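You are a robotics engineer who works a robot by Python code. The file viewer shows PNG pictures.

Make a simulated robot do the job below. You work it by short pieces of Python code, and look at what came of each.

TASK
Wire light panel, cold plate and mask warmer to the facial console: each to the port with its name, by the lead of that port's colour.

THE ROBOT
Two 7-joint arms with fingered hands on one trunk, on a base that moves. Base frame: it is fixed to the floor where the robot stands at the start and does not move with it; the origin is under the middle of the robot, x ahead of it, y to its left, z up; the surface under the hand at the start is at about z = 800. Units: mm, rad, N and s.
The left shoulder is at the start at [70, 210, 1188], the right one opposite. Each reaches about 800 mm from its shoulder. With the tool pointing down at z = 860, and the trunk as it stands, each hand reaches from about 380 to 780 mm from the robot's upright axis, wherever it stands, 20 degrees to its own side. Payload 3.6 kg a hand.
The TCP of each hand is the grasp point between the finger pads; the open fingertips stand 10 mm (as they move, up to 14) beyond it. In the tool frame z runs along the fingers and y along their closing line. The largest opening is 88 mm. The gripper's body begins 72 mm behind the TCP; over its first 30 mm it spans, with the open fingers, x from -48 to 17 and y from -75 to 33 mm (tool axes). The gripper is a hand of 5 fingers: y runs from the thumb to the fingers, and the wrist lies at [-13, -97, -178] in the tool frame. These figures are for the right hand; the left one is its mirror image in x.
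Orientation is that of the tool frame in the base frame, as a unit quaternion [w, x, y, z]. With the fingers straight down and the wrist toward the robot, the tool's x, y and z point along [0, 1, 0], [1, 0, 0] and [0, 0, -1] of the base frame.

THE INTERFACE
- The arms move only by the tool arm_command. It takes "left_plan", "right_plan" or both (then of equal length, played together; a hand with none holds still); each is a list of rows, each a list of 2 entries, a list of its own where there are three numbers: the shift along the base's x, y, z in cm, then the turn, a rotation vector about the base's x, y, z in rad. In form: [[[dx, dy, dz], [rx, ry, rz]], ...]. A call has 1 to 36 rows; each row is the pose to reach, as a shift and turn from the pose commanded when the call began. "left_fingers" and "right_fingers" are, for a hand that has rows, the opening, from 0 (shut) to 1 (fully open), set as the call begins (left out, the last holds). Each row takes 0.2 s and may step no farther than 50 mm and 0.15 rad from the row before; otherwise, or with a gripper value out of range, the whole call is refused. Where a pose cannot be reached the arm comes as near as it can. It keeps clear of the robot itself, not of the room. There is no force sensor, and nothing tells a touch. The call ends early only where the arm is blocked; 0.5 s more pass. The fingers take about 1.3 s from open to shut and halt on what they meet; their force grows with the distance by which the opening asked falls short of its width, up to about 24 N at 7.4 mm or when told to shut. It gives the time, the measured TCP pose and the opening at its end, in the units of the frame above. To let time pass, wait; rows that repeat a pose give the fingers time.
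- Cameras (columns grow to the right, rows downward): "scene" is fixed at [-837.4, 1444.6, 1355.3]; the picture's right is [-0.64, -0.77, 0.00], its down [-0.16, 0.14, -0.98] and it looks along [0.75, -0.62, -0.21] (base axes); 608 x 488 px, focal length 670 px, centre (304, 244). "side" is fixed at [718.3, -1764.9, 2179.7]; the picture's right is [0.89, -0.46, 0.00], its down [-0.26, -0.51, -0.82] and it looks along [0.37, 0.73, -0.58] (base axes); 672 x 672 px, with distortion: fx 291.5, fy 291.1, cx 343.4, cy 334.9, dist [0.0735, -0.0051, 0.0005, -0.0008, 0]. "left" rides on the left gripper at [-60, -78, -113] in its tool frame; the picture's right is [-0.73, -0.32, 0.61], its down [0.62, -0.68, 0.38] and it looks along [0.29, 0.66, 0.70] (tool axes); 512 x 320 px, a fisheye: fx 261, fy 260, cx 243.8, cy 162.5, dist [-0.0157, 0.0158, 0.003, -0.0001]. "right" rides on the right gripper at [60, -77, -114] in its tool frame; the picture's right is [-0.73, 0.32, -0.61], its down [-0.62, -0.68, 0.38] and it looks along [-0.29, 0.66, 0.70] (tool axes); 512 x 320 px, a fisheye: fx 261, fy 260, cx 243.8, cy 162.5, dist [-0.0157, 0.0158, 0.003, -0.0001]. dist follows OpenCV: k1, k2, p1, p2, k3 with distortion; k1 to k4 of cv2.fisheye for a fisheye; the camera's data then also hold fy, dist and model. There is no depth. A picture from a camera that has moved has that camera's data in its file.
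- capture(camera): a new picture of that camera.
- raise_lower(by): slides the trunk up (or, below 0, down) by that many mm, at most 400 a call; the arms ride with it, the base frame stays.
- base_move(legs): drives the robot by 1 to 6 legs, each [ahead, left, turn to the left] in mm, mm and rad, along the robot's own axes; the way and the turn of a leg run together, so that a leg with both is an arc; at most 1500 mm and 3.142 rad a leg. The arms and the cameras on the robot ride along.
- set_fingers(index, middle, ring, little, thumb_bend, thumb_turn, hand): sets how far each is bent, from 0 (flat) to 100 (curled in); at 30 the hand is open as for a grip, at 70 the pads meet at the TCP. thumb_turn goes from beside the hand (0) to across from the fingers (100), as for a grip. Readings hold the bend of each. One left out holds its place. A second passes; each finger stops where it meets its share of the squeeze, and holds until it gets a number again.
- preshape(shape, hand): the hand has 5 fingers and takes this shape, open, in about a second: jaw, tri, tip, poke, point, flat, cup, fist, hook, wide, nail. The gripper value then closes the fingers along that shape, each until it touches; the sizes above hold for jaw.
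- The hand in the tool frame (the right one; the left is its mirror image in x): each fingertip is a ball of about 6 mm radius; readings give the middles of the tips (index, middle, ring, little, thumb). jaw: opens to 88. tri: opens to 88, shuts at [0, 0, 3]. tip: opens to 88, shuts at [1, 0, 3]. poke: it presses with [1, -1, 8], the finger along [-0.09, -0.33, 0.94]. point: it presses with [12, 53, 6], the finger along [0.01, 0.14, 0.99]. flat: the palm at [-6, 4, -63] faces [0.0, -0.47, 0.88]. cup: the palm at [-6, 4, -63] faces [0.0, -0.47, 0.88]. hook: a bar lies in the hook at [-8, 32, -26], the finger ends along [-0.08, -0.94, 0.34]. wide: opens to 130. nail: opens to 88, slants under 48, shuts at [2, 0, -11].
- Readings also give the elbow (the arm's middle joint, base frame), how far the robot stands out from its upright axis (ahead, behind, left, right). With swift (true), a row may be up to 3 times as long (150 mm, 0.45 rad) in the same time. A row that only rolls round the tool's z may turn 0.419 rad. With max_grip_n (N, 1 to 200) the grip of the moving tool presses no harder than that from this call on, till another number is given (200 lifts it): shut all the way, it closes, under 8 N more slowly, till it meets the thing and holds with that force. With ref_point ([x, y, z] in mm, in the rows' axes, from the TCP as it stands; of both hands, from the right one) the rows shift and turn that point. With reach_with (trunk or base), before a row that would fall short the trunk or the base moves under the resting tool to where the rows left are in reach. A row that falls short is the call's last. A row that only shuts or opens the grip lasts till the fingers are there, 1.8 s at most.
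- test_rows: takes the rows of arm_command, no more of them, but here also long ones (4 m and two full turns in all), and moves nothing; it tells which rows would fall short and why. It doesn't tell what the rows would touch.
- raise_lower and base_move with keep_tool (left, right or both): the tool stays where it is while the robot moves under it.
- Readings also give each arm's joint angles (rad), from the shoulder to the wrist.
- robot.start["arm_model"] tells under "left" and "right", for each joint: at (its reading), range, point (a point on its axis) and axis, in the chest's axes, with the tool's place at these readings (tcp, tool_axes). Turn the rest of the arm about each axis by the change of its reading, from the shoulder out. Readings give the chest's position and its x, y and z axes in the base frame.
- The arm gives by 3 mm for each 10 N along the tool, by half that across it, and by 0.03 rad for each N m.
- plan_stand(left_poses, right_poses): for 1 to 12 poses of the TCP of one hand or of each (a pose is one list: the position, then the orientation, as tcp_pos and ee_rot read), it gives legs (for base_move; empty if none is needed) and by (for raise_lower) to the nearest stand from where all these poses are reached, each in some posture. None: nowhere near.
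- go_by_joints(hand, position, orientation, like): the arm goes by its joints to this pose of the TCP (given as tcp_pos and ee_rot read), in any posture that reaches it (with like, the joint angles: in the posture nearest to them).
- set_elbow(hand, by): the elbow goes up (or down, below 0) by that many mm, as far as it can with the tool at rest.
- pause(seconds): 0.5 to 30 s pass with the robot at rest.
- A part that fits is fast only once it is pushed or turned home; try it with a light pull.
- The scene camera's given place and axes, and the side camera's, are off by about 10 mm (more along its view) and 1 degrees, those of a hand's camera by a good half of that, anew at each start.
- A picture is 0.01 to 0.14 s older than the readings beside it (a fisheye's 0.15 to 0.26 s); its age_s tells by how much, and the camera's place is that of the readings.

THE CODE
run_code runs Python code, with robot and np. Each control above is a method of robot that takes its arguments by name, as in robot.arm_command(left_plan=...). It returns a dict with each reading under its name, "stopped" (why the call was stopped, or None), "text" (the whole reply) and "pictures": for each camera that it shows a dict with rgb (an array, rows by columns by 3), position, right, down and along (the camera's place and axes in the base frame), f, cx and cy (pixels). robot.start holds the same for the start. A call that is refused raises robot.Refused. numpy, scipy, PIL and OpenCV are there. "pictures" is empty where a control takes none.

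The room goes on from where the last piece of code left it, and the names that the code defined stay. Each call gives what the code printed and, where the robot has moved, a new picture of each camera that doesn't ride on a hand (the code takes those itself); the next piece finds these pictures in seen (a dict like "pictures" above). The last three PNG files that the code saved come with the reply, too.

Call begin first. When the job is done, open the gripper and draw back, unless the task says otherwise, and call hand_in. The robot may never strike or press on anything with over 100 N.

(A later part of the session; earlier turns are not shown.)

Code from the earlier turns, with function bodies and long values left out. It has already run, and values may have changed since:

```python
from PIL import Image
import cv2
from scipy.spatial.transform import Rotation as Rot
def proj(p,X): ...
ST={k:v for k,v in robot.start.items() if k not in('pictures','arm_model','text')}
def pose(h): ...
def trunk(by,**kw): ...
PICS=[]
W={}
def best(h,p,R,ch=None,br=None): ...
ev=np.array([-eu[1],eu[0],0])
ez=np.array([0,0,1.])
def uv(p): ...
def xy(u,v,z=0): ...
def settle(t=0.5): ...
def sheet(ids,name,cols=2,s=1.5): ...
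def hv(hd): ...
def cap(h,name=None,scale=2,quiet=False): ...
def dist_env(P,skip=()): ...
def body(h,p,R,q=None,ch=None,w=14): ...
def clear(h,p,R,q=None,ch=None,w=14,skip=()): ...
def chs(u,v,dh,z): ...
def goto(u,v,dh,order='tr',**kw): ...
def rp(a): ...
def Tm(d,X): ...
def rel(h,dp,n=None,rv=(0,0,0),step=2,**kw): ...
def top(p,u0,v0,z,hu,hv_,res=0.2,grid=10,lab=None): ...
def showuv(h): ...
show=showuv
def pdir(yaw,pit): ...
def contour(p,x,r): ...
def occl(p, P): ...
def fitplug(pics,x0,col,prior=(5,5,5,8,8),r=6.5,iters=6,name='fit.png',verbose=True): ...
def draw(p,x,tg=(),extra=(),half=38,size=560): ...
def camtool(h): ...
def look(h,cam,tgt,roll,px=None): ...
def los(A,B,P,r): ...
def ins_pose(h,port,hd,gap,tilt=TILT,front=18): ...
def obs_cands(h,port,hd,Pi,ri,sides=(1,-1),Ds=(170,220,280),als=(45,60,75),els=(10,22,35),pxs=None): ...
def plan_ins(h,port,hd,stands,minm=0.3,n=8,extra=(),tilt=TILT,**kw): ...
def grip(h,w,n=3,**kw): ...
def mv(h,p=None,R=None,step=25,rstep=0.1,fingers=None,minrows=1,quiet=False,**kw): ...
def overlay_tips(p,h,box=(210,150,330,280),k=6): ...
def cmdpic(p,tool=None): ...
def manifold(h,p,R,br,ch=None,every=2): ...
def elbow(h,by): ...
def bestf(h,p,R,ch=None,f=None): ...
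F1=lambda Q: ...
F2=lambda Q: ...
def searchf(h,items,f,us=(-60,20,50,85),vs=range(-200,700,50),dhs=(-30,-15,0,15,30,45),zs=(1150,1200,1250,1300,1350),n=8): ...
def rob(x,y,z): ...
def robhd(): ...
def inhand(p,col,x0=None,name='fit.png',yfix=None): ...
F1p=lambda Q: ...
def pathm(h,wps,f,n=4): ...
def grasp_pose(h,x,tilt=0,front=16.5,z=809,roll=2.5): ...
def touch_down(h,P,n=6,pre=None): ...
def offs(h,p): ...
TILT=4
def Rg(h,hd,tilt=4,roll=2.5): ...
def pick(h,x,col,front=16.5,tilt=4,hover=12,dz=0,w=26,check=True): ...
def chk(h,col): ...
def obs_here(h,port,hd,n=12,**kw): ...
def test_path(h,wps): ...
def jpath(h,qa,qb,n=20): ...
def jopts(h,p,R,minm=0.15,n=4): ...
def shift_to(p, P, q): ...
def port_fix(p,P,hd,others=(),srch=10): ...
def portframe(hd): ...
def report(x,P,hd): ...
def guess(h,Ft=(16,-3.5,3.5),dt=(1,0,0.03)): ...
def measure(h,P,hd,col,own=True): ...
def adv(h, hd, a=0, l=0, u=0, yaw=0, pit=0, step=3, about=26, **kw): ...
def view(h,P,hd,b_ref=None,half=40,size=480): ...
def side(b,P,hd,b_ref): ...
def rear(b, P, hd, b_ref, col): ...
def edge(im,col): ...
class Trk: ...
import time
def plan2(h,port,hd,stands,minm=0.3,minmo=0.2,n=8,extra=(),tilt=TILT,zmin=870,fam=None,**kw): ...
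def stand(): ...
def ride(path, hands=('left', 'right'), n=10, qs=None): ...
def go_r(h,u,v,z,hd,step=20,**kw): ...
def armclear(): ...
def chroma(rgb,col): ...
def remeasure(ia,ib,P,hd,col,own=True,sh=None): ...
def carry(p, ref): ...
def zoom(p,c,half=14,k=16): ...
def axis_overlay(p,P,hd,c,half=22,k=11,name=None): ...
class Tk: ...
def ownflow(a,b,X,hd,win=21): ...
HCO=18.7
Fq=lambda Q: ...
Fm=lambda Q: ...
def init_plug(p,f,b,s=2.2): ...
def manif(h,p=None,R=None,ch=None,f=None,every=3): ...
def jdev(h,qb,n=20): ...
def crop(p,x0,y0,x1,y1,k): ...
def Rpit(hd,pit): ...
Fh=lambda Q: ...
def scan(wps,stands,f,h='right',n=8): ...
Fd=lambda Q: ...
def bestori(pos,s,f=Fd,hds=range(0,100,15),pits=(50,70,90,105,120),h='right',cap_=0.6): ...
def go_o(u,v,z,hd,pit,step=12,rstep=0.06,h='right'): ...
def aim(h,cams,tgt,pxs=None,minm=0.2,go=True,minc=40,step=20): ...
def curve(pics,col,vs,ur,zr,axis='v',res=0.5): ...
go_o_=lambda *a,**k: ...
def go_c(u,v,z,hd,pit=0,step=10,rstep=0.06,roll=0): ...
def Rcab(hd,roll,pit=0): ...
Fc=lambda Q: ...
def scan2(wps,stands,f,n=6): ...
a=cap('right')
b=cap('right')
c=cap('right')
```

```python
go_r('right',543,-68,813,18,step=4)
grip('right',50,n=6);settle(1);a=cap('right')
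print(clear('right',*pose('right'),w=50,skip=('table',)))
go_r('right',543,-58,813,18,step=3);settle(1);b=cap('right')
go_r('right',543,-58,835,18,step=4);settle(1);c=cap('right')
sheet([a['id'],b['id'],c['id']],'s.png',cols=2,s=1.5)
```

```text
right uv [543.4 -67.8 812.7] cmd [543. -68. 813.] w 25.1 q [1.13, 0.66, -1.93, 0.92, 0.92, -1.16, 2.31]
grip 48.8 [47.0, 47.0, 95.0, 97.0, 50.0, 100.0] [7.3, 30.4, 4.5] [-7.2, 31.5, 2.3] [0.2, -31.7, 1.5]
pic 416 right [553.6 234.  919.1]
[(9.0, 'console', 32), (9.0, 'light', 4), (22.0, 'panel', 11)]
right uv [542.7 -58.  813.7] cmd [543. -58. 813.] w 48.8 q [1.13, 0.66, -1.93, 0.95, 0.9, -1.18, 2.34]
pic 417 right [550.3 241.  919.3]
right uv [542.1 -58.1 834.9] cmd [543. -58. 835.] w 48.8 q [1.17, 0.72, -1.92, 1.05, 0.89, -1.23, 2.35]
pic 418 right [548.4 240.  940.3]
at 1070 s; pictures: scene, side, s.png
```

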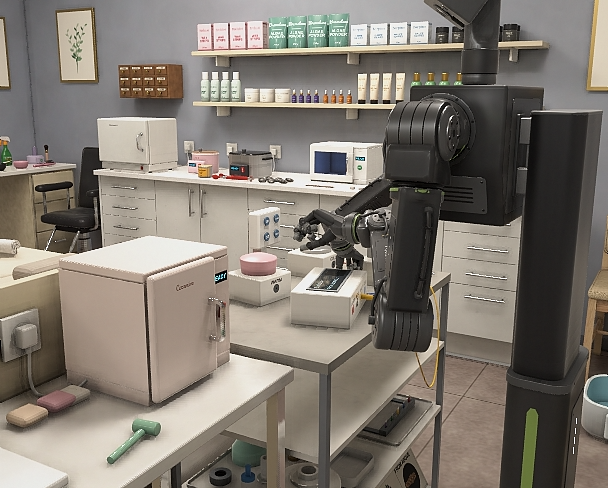

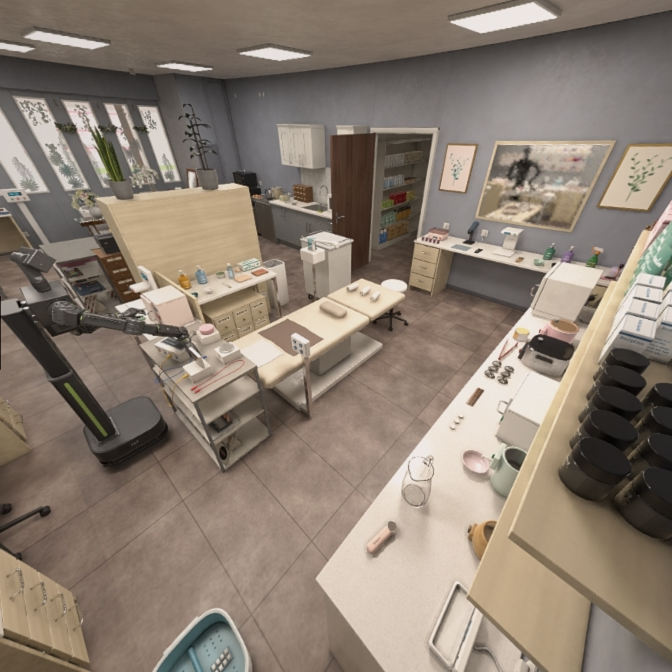

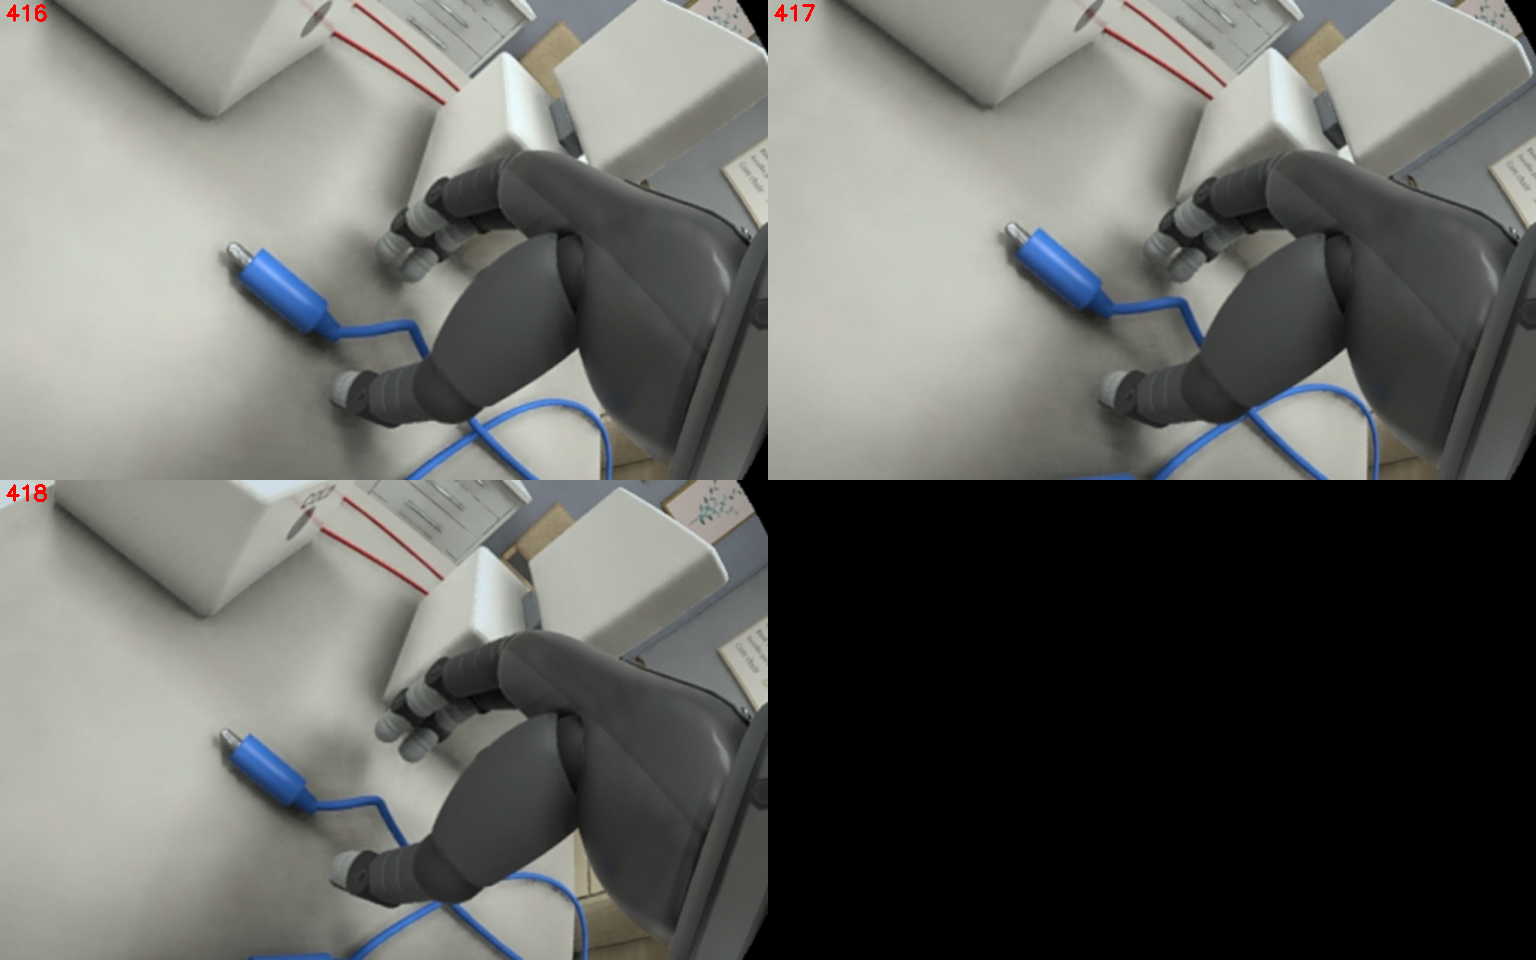

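```python
p=PICS[418];xB1=fitplug([p],init_plug(p,(242,745-480),(297,792-480),s=1.5),'blue',prior=(8,8,.01,10,.01),name=None)
grip('right',25)
go_r('right',560,-62,860,18,step=6)
P=W['coPort'];HD=HCO
gp=xB1[:3]-hv(xB1[3])*17;gp[2]=812
t0=time.time()
stands=[(u,v,dh,z) for u in (20,60) for v in (250,300,350,400) for dh in (-20,-10,0,10) for z in (1200,1250,1300) if not(u>30 and abs(dh)>10)]
res=plan2('right',P,HD,stands,minm=0.22,minmo=0.15,n=14,Ds=(260,330,400,470),als=(40,50,60,72),els=(12,20,28),fam=Fm,zmin=850,extra=[(gp,Rg('right',xB1[3]))])
print(time.time()-t0)
```

```text
plug F uv [591.5 -58.8 806.5] yaw 13.2 pitch -0.0 r 6.72 n [37] rms 0.10
grip 23.4 [58.0, 58.0, 95.0, 96.0, 59.0, 100.0] [6.7, 17.9, 4.2] [-6.9, 18.5, 3.5] [-0.4, -19.4, 3.1]
right uv [559.2 -60.3 860.3] cmd [560. -62. 860.] w 23.5 q [1.23, 0.71, -1.93, 1.03, 0.94, -1.25, 2.29]
rejected [36, 3, 911, 103]
902 candidates
-0.03 (60, 400, 10, 1300) 0.3 0.19 (1, 470, 60, 12, 60, (420, 170)) [1.1, 1.0, -2.0, 0.8, 1.2, -0.9, 2.0] [0.7, -0.2, -1.6, 1.1, 0.4, 0.4, -0.8] tcp [ 487.  114. 1003.] cam [425. 234. 938.]
-0.07 (60, 350, 0, 1300) 0.23 0.29 (1, 400, 60, 20, 340, (420, 170)) [1.2, 0.7, -2.1, 0.8, 1.2, -1.0, 2.1] [0.8, -0.1, -1.5, 1.0, 1.9, 0.4, -0.7] tcp [597.  97. 951.] cam [463. 159. 977.]
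-0.07 (60, 400, 0, 1250) 0.23 0.17 (1, 400, 60, 20, 340, (420, 170)) [1.3, 0.8, -2.1, 0.8, 1.2, -1.0, 2.0] [0.9, -0.2, -1.5, 0.9, 2.1, 0.4, -1.0] tcp [597.  97. 951.] cam [463. 159. 977.]
-0.10 (60, 350, 10, 1300) 0.23 0.33 (1, 470, 60, 12, 160, (420, 170)) [1.2, 1.0, -2.1, 1.0, 1.1, -1.0, 2.3] [0.6, -0.1, -1.6, 1.3, -2.3, 0.3, 0.0] tcp [396.  93. 898.] cam [425. 234. 938.]
8.621793746948242
at 1073 s; pictures: scene, side
```

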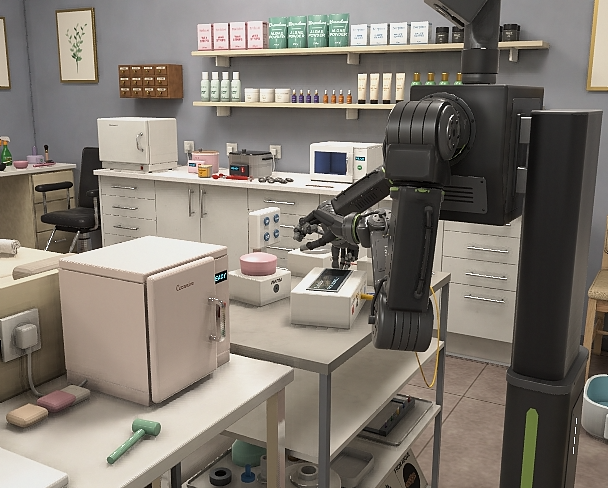

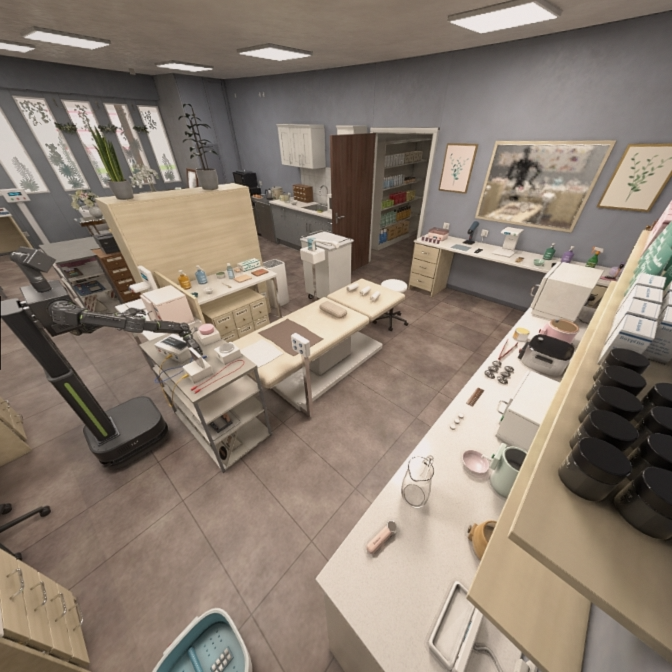

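```python
ride([(60,370,3,1280)],hands=('left',))
goto(60,370,3,keep_tool='right');trunk(1280-ST['chest position'][2],keep_tool='right');show('right');show('left');armclear()
def obs_list(h,port,hd,fam,n=15,minmo=0.15,zmin=870,tilt=TILT,**kw):
    o='left' if h=='right' else 'right';p,R=ins_pose(h,port,hd,14,tilt);Pi,ri=body(h,p,R);m,q=bestf(h,p,R,None,fam);print('ins m %.2f'%m,q.round(1))
    C=obs_cands(o,port,hd,Pi,ri,**kw);PA,rA=body(h,p,R,q);res=[];R0=pose(o)[1]
    for key,po,Ro in C:
        mo,qo=best(o,po,Ro)
        if mo<minmo:continue
        PB,rB=body(o,po,Ro,qo)
        if (PB[:37,2]-rB[:37]).min()<zmin:continue
        c1=(np.linalg.norm(PA[:,None]-PB[None],axis=2)-rA[:,None]-rB[None]).min();c2=min((v-rB).min() for v in dist_env(PB).values())
        if c1<35 or c2<25:continue
        ang=np.linalg.norm(Rot.from_matrix(Ro@R0.T).as_rotvec())
        res.append((min(mo,0.35)-key[1]/1000-abs(key[2]-58)/300-key[3]/400-0.05*ang,key,po,Ro,qo,mo,c1,c2,ang))
    res.sort(key=lambda r:-r[0])
    for i,r in enumerate(res[:n]):print(i,'%.2f'%r[0],r[1],uv(r[2]).round(),uv(r[2]+r[3]@camtool(o)[0]).round(),r[4].round(1).tolist(),'m %.2f clear %d %d turn %.1f'%r[5:])
    return res
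res2=obs_list('right',P,HD,Fm,Ds=(300,350,400,450),als=(45,52,60,68),els=(14,20,26))
```

```text
to [60.0, 370.0, 3.0, 1280.0] left (94.0, 'cabinet', 8, np.float64(1.0)) tcp [ 472.  402. 1028.]
base None [-84.4, 366.9, 0.426]
 at uv [ 55.9 372.3] dh 2.908002072573069
trunk None [-77.8, 365.8, 1282.7]
right uv [559.3 -60.5 860.9] cmd None w 23.5 q [1.27, 0.98, -1.97, 1.46, 0.87, -1.38, 2.52]
left uv [ 474.   405.8 1027.7] cmd None w 13.0 q [-0.02, 0.18, -1.0, 2.19, -1.17, -1.17, 0.56]
  arm-arm 230 left [(90.0, 'cabinet', 8), (149.0, 'console', 35)] right [(41.0, 'light', 11), (41.0, 'panel', 23)]
ins m 0.43 [ 1.3  0.9 -2.1  0.9  1.2 -1.   2.1]
rejected [32, 0, 978, 119]
0 -0.19 (1, 450, 60, 14, 20, (340, 80)) [565. 139. 939.] [435. 213. 949.] [0.9, -0.0, -1.6, 1.3, -0.5, -0.4, 0.9] m 0.35 clear 146 38 turn 1.0
1 -0.20 (1, 450, 60, 14, 0, (420, 170)) [564. 138. 964.] [435. 213. 949.] [0.8, -0.0, -1.5, 1.2, 1.5, 0.5, -0.8] m 0.38 clear 152 38 turn 1.1
2 -0.20 (1, 450, 60, 14, 340, (420, 170)) [570. 149. 935.] [435. 213. 949.] [0.8, -0.0, -1.6, 1.1, 1.7, 0.5, -0.6] m 0.37 clear 172 27 turn 1.1
3 -0.20 (1, 450, 60, 14, 20, (420, 170)) [548. 124. 988.] [435. 213. 949.] [0.8, -0.0, -1.6, 1.2, 1.4, 0.5, -0.9] m 0.38 clear 135 37 turn 1.2
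4 -0.20 (1, 450, 52, 14, 0, (420, 170)) [521. 125. 964.] [383. 182. 949.] [0.6, -0.1, -1.5, 1.3, 1.8, 0.6, -1.2] m 0.35 clear 144 42 turn 1.0
5 -0.21 (1, 450, 60, 14, 40, (420, 170)) [ 526.  108. 1004.] [435. 213. 949.] [0.8, -0.0, -1.5, 1.3, 1.1, 0.3, -1.1] m 0.38 clear 117 36 turn 1.3
6 -0.21 (1, 450, 60, 14, 40, (340, 80)) [557. 128. 965.] [435. 213. 949.] [0.9, -0.1, -1.6, 1.3, 2.5, 0.5, -2.5] m 0.34 clear 131 37 turn 1.1
7 -0.21 (1, 450, 60, 20, 0, (420, 170)) [570. 125. 996.] [442. 201. 994.] [0.9, -0.0, -1.6, 1.3, 2.0, 0.4, -1.2] m 0.38 clear 133 84 turn 1.0
8 -0.21 (1, 450, 52, 14, 20, (420, 170)) [508. 109. 988.] [383. 182. 949.] [0.7, -0.1, -1.6, 1.3, 1.7, 0.6, -1.5] m 0.35 clear 122 43 turn 1.0
9 -0.21 (1, 450, 60, 20, 340, (420, 170)) [575. 139. 968.] [442. 201. 994.] [0.8, -0.0, -1.5, 1.2, 2.2, 0.5, -1.1] m 0.38 clear 152 64 turn 1.1
10 -0.21 (1, 450, 52, 14, 340, (420, 170)) [525. 137. 935.] [383. 182. 949.] [0.6, -0.1, -1.6, 1.2, 1.9, 0.7, -1.0] m 0.34 clear 167 26 turn 1.0
11 -0.21 (1, 450, 60, 20, 20, (420, 170)) [ 556.  108. 1019.] [442. 201. 994.] [0.9, -0.0, -1.6, 1.3, 1.9, 0.4, -1.4] m 0.36 clear 112 82 turn 1.1
12 -0.22 (1, 450, 60, 20, 320, (420, 170)) [570. 149. 938.] [442. 201. 994.] [0.8, -0.0, -1.6, 1.2, 2.4, 0.6, -0.9] m 0.38 clear 171 36 turn 1.2
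13 -0.22 (1, 450, 60, 14, 60, (420, 170)) [ 498.   92. 1009.] [435. 213. 949.] [0.8, -0.0, -1.6, 1.3, 1.0, 0.3, -1.3] m 0.37 clear 105 35 turn 1.5
14 -0.22 (1, 450, 60, 20, 40, (420, 170)) [ 534.   91. 1034.] [442. 201. 994.] [0.9, -0.1, -1.6, 1.3, 1.8, 0.2, -1.6] m 0.35 clear 93 81 turn 1.3
at 1077 s; pictures: scene, side
```

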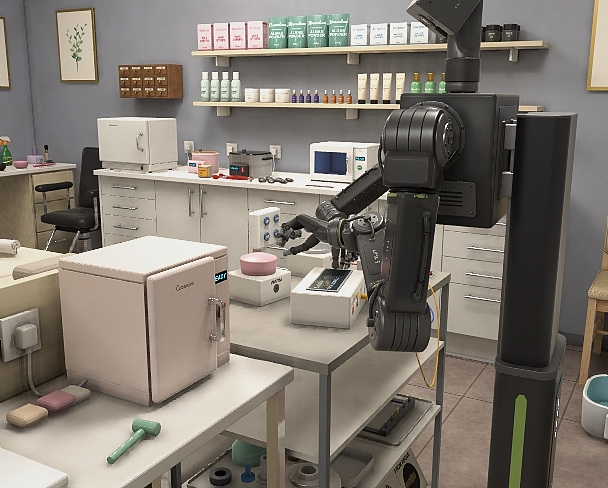

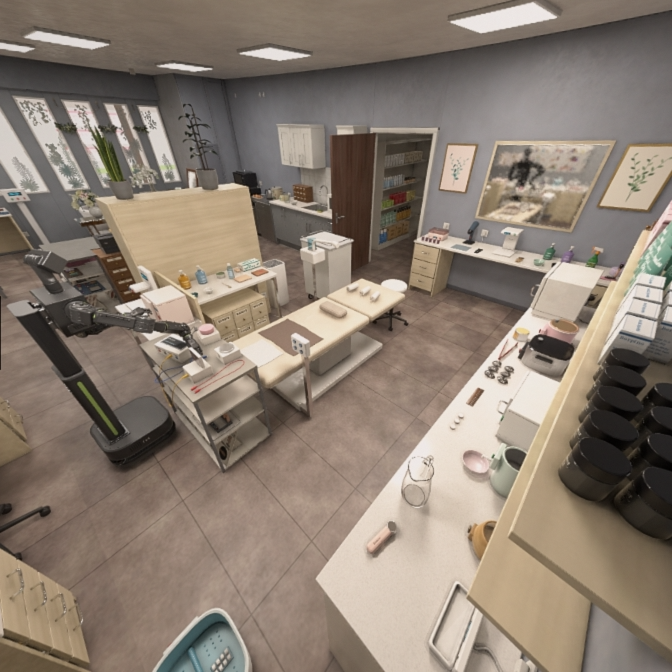

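```python
res2=obs_list('right',P,HD,Fm,Ds=(340,380,410),als=(52,60,68),els=(16,22),minmo=0.12,n=12)
gp=xB1[:3]-hv(xB1[3])*17;gp[2]=812
manif('right',gp,Rg('right',xB1[3]),f=Fm,every=2);print(uv(ST['right_elbow']))
for i in range(8):
    _,key,po,Ro,*_=res2[i];print(i,test_path('left',[(po+ez*50+ev*110,Ro),(po,Ro)])[:150])
```

```text
ins m 0.43 [ 1.3  0.9 -2.1  0.9  1.2 -1.   2.1]
rejected [6, 0, 389, 42]
0 -0.30 (1, 410, 60, 16, 20, (420, 170)) [568.  85. 988.] [455. 176. 953.] [0.9, -0.2, -1.6, 1.0, 1.3, 0.4, -0.8] m 0.22 clear 95 41 turn 1.2
1 -0.30 (1, 410, 60, 16, 0, (420, 170)) [583. 100. 964.] [455. 176. 953.] [0.8, -0.2, -1.5, 0.9, 1.4, 0.5, -0.6] m 0.21 clear 114 43 turn 1.1
2 -0.30 (1, 410, 60, 16, 40, (420, 170)) [ 546.   68. 1003.] [455. 176. 953.] [0.9, -0.2, -1.6, 1.0, 1.0, 0.3, -0.9] m 0.22 clear 79 40 turn 1.3
3 -0.31 (1, 410, 60, 22, 340, (420, 170)) [594. 102. 964.] [461. 163. 994.] [0.9, -0.2, -1.5, 1.0, 2.2, 0.4, -1.0] m 0.22 clear 118 60 turn 1.0
4 -0.31 (1, 410, 60, 22, 320, (420, 170)) [589. 112. 934.] [461. 163. 994.] [0.9, -0.2, -1.6, 1.0, 2.4, 0.5, -0.9] m 0.22 clear 139 32 turn 1.2
5 -0.31 (1, 410, 60, 16, 340, (420, 170)) [589. 112. 935.] [455. 176. 953.] [0.8, -0.2, -1.6, 0.9, 1.6, 0.5, -0.5] m 0.20 clear 137 26 turn 1.1
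6 -0.31 (1, 410, 52, 16, 0, (420, 170)) [546.  90. 964.] [408. 147. 953.] [0.7, -0.2, -1.5, 1.1, 1.8, 0.6, -1.2] m 0.20 clear 106 43 turn 0.9
7 -0.32 (1, 410, 60, 22, 0, (420, 170)) [590.  87. 991.] [461. 163. 994.] [0.9, -0.2, -1.6, 1.0, 1.9, 0.4, -1.1] m 0.21 clear 96 84 turn 1.0
8 -0.32 (1, 410, 52, 16, 20, (420, 170)) [533.  73. 988.] [408. 147. 953.] [0.8, -0.2, -1.6, 1.1, 1.7, 0.5, -1.4] m 0.20 clear 84 42 turn 1.0
9 -0.32 (1, 410, 60, 16, 20, (340, 80)) [584. 101. 939.] [455. 176. 953.] [0.9, -0.2, -1.6, 1.0, -0.4, -0.4, 0.9] m 0.19 clear 106 38 turn 1.0
10 -0.32 (1, 410, 60, 16, 60, (420, 170)) [ 519.   52. 1009.] [455. 176. 953.] [0.9, -0.2, -1.6, 1.1, 0.9, 0.3, -1.1] m 0.21 clear 64 39 turn 1.5
11 -0.32 (1, 410, 52, 16, 340, (420, 170)) [550. 103. 935.] [408. 147. 953.] [0.7, -0.2, -1.6, 1.0, 1.9, 0.7, -0.9] m 0.20 clear 131 26 turn 1.0
[0.97, 0.82, -1.61, 1.17, 0.76, -1.41, 2.44] m 0.00 [ 340.  -34. 1151.]
[1.13, 0.8, -1.9, 1.17, 0.92, -1.32, 2.52] m 0.09 [ 358.  -29. 1175.]
[1.27, 0.75, -2.18, 1.17, 1.07, -1.22, 2.59] m 0.19 [ 375.  -19. 1196.]
[1.39, 0.68, -2.43, 1.17, 1.22, -1.12, 2.64] m 0.14 [ 392.   -3. 1214.]
[ 336.6  -62.5 1215. ]
0 left hand would fall short: row 2 (row 2: the arm would meet the robot's body; short by 32.0 mm and 0.0 rad; the last pose is in reach with the trunk 
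1 left hand would fall short: row 2 (row 2: the arm would meet the robot's body; short by 47.0 mm and 0.0 rad; another posture of the arm reaches the la
2 left hand would fall short: row 2 (row 2: the arm would meet the other arm; short by 40.0 mm and 0.0 rad; the last pose is in reach with the trunk mov
3 left hand would fall short: row 2 (row 2: the arm would meet the robot's body; short by 32.0 mm and 0.0 rad; another posture of the arm reaches the la
4 left hand would fall short: row 2 (row 2: the arm would meet the robot's body; short by 50.0 mm and 0.0 rad; another posture of the arm reaches the la
5 left hand would fall short: row 2 (row 2: the arm would meet the robot's body; short by 60.0 mm and 0.0 rad; another posture of the arm reaches the la
6 left hand would fall short: row 2 (row 2: the arm would meet the robot's body; short by 76.0 mm and 0.0 rad; the last pose is in reach with the trunk 
7 left hand would fall short: row 2 (row 2: the arm would meet the robot's body; short by 18.0 mm and 0.0 rad; the last pose is in reach with the trunk
at 1077 s; pictures: scene, side
```

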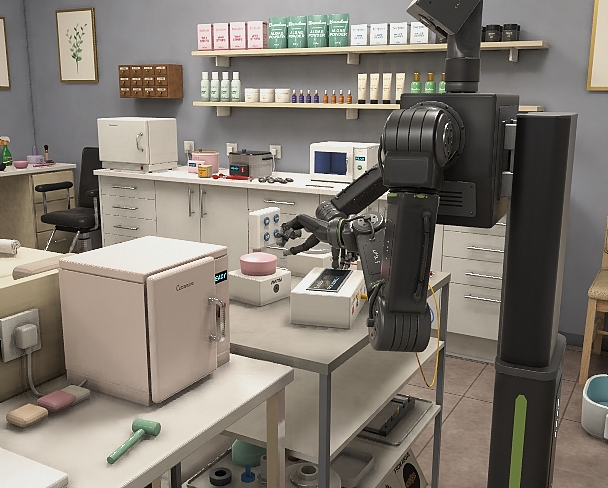

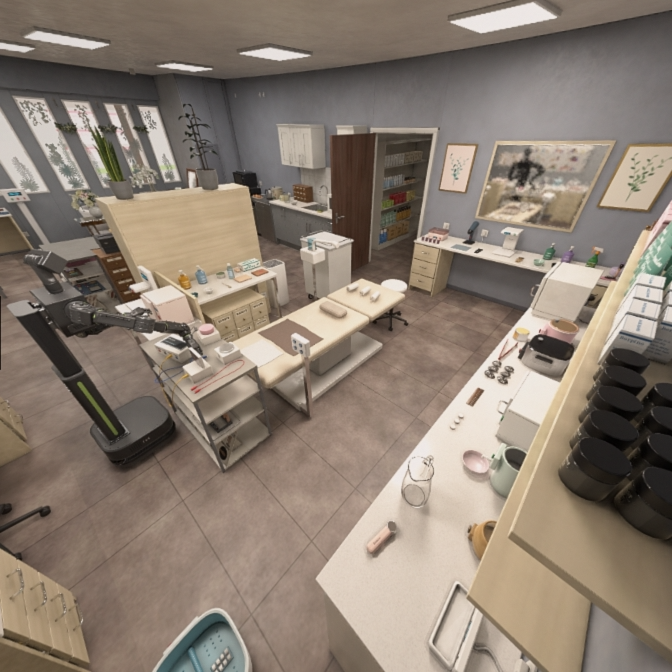

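```python
pI,RI=ins_pose('right',P,HD,14);Pi,ri=body('right',pI,RI)
C=obs_cands('left',P,HD,Pi,ri,Ds=(380,430,480),als=(52,60,68),els=(14,20),pxs=[(420,170),(340,80)])
C=[c for c in C if c[0][4] in(0,20,340)]
FL=lambda Q:(Q[:,1]>0.03)
out=[]
for u in (20,45,70):
  for v in (300,340,380,420):
    for dh in (-20,-12,-5,3,10):
      if u>335-30-(222*np.cos(np.radians(dh))+160*abs(np.sin(np.radians(dh)))):continue
      for z in (1220,1260,1300):
        ch=chs(u,v,dh,z);m1=bestf('right',gp,Rg('right',xB1[3]),ch,Fm)[0];m2=min(bestf('right',pI+hv(HD)*24,RI,ch,Fm)[0],bestf('right',pI-hv(HD)*10+ez*10,RI,ch,Fm)[0])
        if min(m1,m2)<0.15:continue
        for key,po,Ro in sorted(C,key=lambda c:c[0][1]):
            mo,qo=bestf('left',po,Ro,ch,FL)
            if mo>0.25:
                PB,rB=body('left',po,Ro,qo,ch)
                if min((x-rB).min() for x in dist_env(PB).values())>25:out.append((key[1],-round(float(min(m1,m2)),2),(u,v,dh,z),round(float(m1),2),round(float(m2),2),key,qo.round(1).tolist()));break
out.sort(key=lambda o:o[0]/1000+o[1])
for o in out[:14]:print(o)
```

```text
rejected [6, 0, 351, 0]
(480, -0.28, (70, 380, 3, 1300), 0.28, 0.43, (1, 480, 60, 14, 0, (420, 170)), [0.7, 0.0, -1.6, 1.3, 1.5, 0.5, -0.8])
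(380, -0.17, (45, 300, -5, 1260), 0.17, 0.3, (1, 380, 52, 20, 0, (420, 170)), [0.9, 0.1, -1.6, 1.4, 2.2, 0.7, -1.4])
(380, -0.16, (45, 340, -5, 1220), 0.16, 0.3, (1, 380, 60, 20, 0, (420, 170)), [1.0, 0.0, -1.6, 1.2, 2.2, 0.5, -1.2])
(430, -0.2, (45, 340, -5, 1260), 0.2, 0.35, (1, 430, 52, 14, 0, (420, 170)), [0.8, 0.1, -1.6, 1.4, 2.0, 0.7, -1.3])
(430, -0.19, (45, 300, 3, 1300), 0.19, 0.32, (1, 430, 52, 14, 0, (420, 170)), [0.7, 0.1, -1.5, 1.3, 1.6, 0.6, -1.0])
(430, -0.19, (70, 300, 3, 1300), 0.19, 0.32, (1, 430, 52, 14, 0, (420, 170)), [0.7, 0.1, -1.6, 1.4, 1.7, 0.7, -1.1])
(480, -0.23, (45, 340, 3, 1300), 0.23, 0.4, (1, 480, 52, 14, 0, (420, 170)), [0.6, 0.1, -1.5, 1.4, 1.7, 0.6, -1.2])
(480, -0.23, (45, 380, 3, 1260), 0.23, 0.38, (1, 480, 60, 14, 0, (420, 170)), [0.8, 0.1, -1.5, 1.3, 1.7, 0.5, -0.9])
(480, -0.23, (70, 340, 3, 1300), 0.23, 0.37, (1, 480, 52, 14, 0, (420, 170)), [0.6, 0.1, -1.6, 1.5, 1.8, 0.7, -1.3])
(430, -0.18, (20, 300, 3, 1260), 0.18, 0.32, (1, 430, 52, 14, 0, (420, 170)), [0.8, 0.1, -1.5, 1.4, 1.8, 0.6, -1.1])
(480, -0.22, (45, 300, 10, 1300), 0.22, 0.34, (1, 480, 52, 14, 0, (420, 170)), [0.6, 0.1, -1.5, 1.4, 1.6, 0.5, -1.1])
(430, -0.17, (45, 380, -5, 1220), 0.17, 0.35, (1, 430, 52, 14, 0, (420, 170)), [0.8, 0.0, -1.6, 1.4, 2.1, 0.8, -1.4])
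(430, -0.17, (70, 340, 3, 1260), 0.17, 0.32, (1, 430, 60, 14, 0, (420, 170)), [0.8, 0.0, -1.6, 1.3, 1.7, 0.5, -0.9])
(480, -0.21, (20, 300, 10, 1300), 0.21, 0.36, (1, 480, 52, 14, 0, (420, 170)), [0.7, 0.1, -1.6, 1.4, 1.6, 0.6, -1.0])
at 1077 s; pictures: none, as the robot has not moved
```

```python
trunk(1300-ST['chest position'][2],keep_tool='right');show('right')
res2=obs_list('right',P,HD,Fm,Ds=(450,480),als=(55,60,65),els=(14,18),minmo=0.2,n=10,pxs=[(420,170)])
m,qg=bestf('right',gp,Rg('right',xB1[3]),None,Fm);PA,rA=body('right',gp,Rg('right',xB1[3]),qg)
for i in range(10):
    _,key,po,Ro,qo,*_=res2[i];PB,rB=body('left',po,Ro,qo)
    print(i,'%d'%(np.linalg.norm(PA[:,None]-PB[None],axis=2)-rA[:,None]-rB[None]).min(),test_path('left',[(po+ez*50+ev*80,Ro),(po,Ro)])[:110])
```

```text
trunk None [-79.4, 366.9, 1295.6]
right uv [559.7 -60.1 860.4] cmd None w 23.5 q [1.24, 0.95, -1.97, 1.42, 0.86, -1.35, 2.52]
ins m 0.45 [ 1.2  0.8 -2.1  0.8  1.2 -1.   2.1]
rejected [2, 0, 92, 0]
0 -0.20 (1, 450, 60, 14, 0, (420, 170)) [564. 138. 964.] [435. 213. 949.] [0.8, -0.0, -1.6, 1.1, 1.4, 0.5, -0.7] m 0.35 clear 152 38 turn 1.1
1 -0.20 (1, 450, 55, 14, 0, (420, 170)) [537. 131. 964.] [402. 194. 949.] [0.7, -0.1, -1.5, 1.2, 1.6, 0.6, -1.0] m 0.35 clear 146 39 turn 1.0
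2 -0.20 (1, 450, 60, 14, 20, (420, 170)) [548. 124. 988.] [435. 213. 949.] [0.8, -0.0, -1.5, 1.1, 1.2, 0.4, -0.8] m 0.36 clear 133 37 turn 1.2
3 -0.20 (1, 450, 55, 14, 20, (420, 170)) [523. 115. 988.] [402. 194. 949.] [0.7, -0.1, -1.6, 1.2, 1.6, 0.5, -1.2] m 0.35 clear 125 37 turn 1.1
4 -0.20 (1, 450, 60, 18, 0, (420, 170)) [568. 130. 986.] [439. 206. 979.] [0.8, -0.0, -1.6, 1.2, 1.7, 0.4, -1.0] m 0.36 clear 139 69 turn 1.1
5 -0.20 (1, 450, 55, 18, 0, (420, 170)) [542. 123. 986.] [407. 187. 979.] [0.8, -0.1, -1.6, 1.3, 1.9, 0.5, -1.3] m 0.35 clear 131 69 turn 1.0
6 -0.21 (1, 450, 60, 18, 340, (420, 170)) [573. 143. 957.] [439. 206. 979.] [0.8, -0.0, -1.5, 1.1, 1.9, 0.5, -0.8] m 0.36 clear 159 53 turn 1.1
7 -0.21 (1, 450, 55, 18, 340, (420, 170)) [546. 136. 957.] [407. 187. 979.] [0.7, -0.1, -1.6, 1.2, 2.1, 0.6, -1.0] m 0.35 clear 155 53 turn 1.0
8 -0.21 (1, 450, 60, 14, 40, (420, 170)) [ 526.  108. 1004.] [435. 213. 949.] [0.8, -0.0, -1.6, 1.2, 1.1, 0.4, -1.0] m 0.36 clear 115 36 turn 1.3
9 -0.21 (1, 450, 60, 14, 340, (420, 170)) [570. 149. 935.] [435. 213. 949.] [0.8, -0.1, -1.6, 1.0, 1.6, 0.6, -0.5] m 0.34 clear 172 27 turn 1.1
0 21 left hand would fall short: row 2 (row 2: the arm would meet the robot's body; short by 33.0 mm and 0.0 rad; a
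1 19 left hand would fall short: row 2 (row 2: the arm would meet the robot's body; short by 52.0 mm and 0.0 rad; t
2 9 left hand would fall short: row 2 (row 2: the arm would meet the robot's body; short by 11.0 mm and 0.0 rad; a
3 13 left hand would fall short: row 2 (row 2: the arm would meet the robot's body; short by 40.0 mm and 0.0 rad; a
4 12 left hand would fall short: row 2 (row 2: the arm would meet the robot's body; short by 10.0 mm and 0.0 rad; a
5 9 left hand would fall short: row 2 (row 2: the arm would meet the robot's body; short by 30.0 mm and 0.0 rad; t
6 28 left hand would fall short: row 2 (row 2: the arm would meet the robot's body; short by 21.0 mm and 0.0 rad; a
7 23 left hand would fall short: row 2 (row 2: the arm would meet the robot's body; short by 38.0 mm and 0.0 rad; a
8 4 every row is in reach
9 41 left hand would fall short: row 2 (row 2: the arm would meet the robot's body; short by 38.0 mm and 0.0 rad; a
at 1078 s; pictures: scene, side
```

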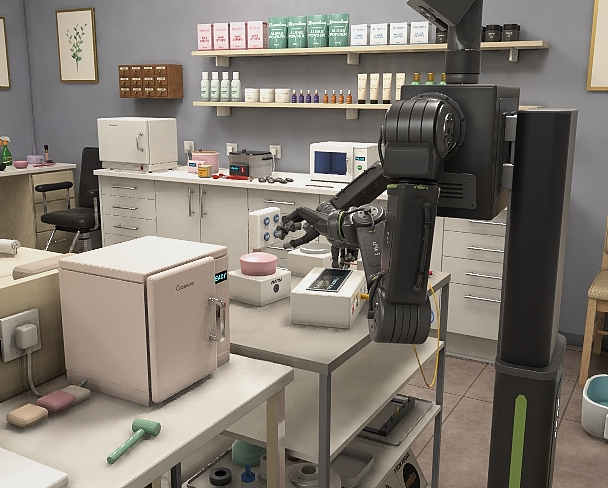

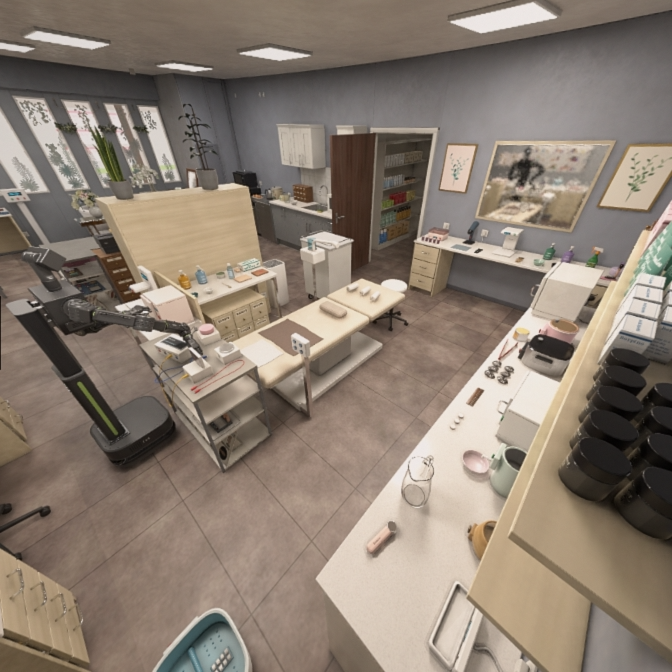

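```python
import inspect
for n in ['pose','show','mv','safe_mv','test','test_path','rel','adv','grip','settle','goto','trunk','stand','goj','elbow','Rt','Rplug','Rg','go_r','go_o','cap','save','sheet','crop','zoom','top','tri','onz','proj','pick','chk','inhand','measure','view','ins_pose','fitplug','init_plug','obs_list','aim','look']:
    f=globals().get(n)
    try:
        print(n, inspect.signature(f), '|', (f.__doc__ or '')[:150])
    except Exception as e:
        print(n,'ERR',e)
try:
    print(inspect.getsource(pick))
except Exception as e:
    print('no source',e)
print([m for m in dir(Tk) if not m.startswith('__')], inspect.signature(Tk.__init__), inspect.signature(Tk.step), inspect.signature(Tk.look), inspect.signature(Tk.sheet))
print(xB1, gp, uv(gp))
print({k:np.round(uv(v),1) for k,v in W.items() if np.size(v)==3})
stand()
```

```text
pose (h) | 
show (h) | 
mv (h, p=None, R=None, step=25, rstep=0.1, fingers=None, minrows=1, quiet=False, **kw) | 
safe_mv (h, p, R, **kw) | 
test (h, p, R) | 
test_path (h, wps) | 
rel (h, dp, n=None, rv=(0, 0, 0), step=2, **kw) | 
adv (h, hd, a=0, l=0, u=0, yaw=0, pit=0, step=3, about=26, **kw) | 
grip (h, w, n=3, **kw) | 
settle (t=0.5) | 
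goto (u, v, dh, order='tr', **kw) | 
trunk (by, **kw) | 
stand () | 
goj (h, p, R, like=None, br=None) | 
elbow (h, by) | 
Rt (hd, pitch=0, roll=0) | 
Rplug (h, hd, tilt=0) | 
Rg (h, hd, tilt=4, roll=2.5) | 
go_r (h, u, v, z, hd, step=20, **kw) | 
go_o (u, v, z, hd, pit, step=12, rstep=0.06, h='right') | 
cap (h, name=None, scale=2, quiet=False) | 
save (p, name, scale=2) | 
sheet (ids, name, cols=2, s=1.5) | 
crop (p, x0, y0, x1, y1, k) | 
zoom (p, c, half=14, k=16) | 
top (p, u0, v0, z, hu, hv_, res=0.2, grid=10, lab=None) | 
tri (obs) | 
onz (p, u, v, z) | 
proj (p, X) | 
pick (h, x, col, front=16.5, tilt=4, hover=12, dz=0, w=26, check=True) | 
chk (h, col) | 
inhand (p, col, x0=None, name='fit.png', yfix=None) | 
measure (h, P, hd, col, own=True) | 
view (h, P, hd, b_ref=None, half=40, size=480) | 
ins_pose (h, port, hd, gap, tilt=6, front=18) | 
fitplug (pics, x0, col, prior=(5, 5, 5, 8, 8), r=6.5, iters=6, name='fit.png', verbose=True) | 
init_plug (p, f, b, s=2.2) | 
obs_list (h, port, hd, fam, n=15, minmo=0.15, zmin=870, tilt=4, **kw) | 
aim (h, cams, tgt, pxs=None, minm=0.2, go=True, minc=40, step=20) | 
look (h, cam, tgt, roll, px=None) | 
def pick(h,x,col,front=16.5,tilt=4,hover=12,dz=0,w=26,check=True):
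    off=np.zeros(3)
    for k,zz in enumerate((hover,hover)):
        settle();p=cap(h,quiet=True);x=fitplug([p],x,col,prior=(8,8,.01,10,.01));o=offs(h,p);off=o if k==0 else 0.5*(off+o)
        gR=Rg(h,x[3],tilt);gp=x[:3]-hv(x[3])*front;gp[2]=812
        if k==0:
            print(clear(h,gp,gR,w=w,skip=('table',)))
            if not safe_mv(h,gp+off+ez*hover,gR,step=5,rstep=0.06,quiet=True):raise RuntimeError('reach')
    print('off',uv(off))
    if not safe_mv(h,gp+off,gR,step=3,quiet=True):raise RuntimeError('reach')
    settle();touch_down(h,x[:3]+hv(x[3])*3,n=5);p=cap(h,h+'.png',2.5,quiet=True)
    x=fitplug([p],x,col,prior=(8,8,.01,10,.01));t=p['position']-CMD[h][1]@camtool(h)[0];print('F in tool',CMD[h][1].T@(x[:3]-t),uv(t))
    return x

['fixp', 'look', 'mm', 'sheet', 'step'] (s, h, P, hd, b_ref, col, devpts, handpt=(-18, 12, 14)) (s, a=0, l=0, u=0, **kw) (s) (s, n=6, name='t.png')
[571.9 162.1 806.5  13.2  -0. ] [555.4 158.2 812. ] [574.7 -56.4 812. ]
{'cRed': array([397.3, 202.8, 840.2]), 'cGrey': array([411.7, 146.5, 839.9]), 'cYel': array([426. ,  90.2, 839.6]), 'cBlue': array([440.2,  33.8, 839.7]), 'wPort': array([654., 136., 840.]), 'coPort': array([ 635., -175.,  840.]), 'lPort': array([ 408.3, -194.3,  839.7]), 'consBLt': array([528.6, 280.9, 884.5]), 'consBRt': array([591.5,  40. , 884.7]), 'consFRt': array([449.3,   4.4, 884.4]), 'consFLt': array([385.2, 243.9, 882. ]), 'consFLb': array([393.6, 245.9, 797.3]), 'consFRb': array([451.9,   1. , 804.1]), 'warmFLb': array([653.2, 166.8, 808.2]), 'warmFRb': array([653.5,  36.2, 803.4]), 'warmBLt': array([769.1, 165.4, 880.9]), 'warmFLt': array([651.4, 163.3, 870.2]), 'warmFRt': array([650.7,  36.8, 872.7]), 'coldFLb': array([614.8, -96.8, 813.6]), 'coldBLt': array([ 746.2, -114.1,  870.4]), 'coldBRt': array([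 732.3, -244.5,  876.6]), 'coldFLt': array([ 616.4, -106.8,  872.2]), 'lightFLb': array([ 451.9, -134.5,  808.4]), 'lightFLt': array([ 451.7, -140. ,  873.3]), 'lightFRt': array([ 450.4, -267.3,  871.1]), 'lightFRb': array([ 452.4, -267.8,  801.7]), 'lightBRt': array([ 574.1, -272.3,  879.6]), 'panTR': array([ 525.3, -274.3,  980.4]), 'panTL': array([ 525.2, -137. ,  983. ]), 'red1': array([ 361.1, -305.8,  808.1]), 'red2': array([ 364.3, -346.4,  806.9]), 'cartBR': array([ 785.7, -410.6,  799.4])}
at 1078 s; pictures: none, as the robot has not moved
```

```python
p=cap('right','r.png',2)
```

```text
pic 419 right [565.3 244.6 966.6]
at 1078 s; pictures: r.png
```

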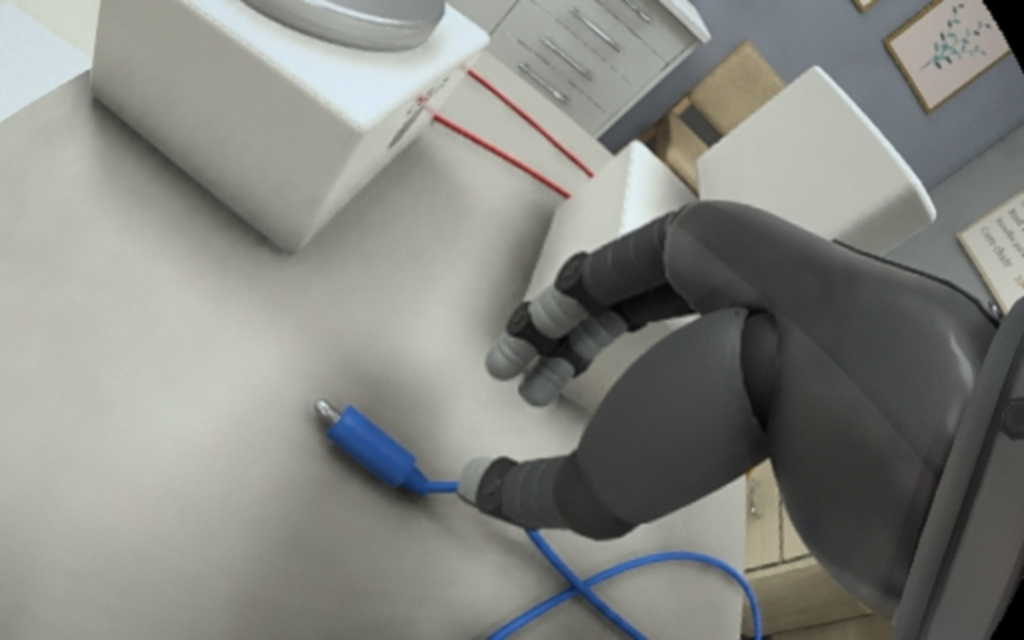

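```python
a=cap('scene','scene.png',2);b=cap('side',quiet=True)
c=proj(b,xy(560,0,820)).astype(int);print(c)
Image.fromarray(cv2.resize(b['rgb'][c[1]-80:c[1]+80,c[0]-100:c[0]+100],None,fx=5,fy=5,interpolation=cv2.INTER_CUBIC)).save('side.png')
l=cap('left','l.png',2)
```

```text
pic 420 scene [-837.4 1444.6 1355.3]
[194 355]
pic 422 left [ 189.5  442.5 1036.6]
at 1078 s; pictures: scene.png, side.png, l.png
```

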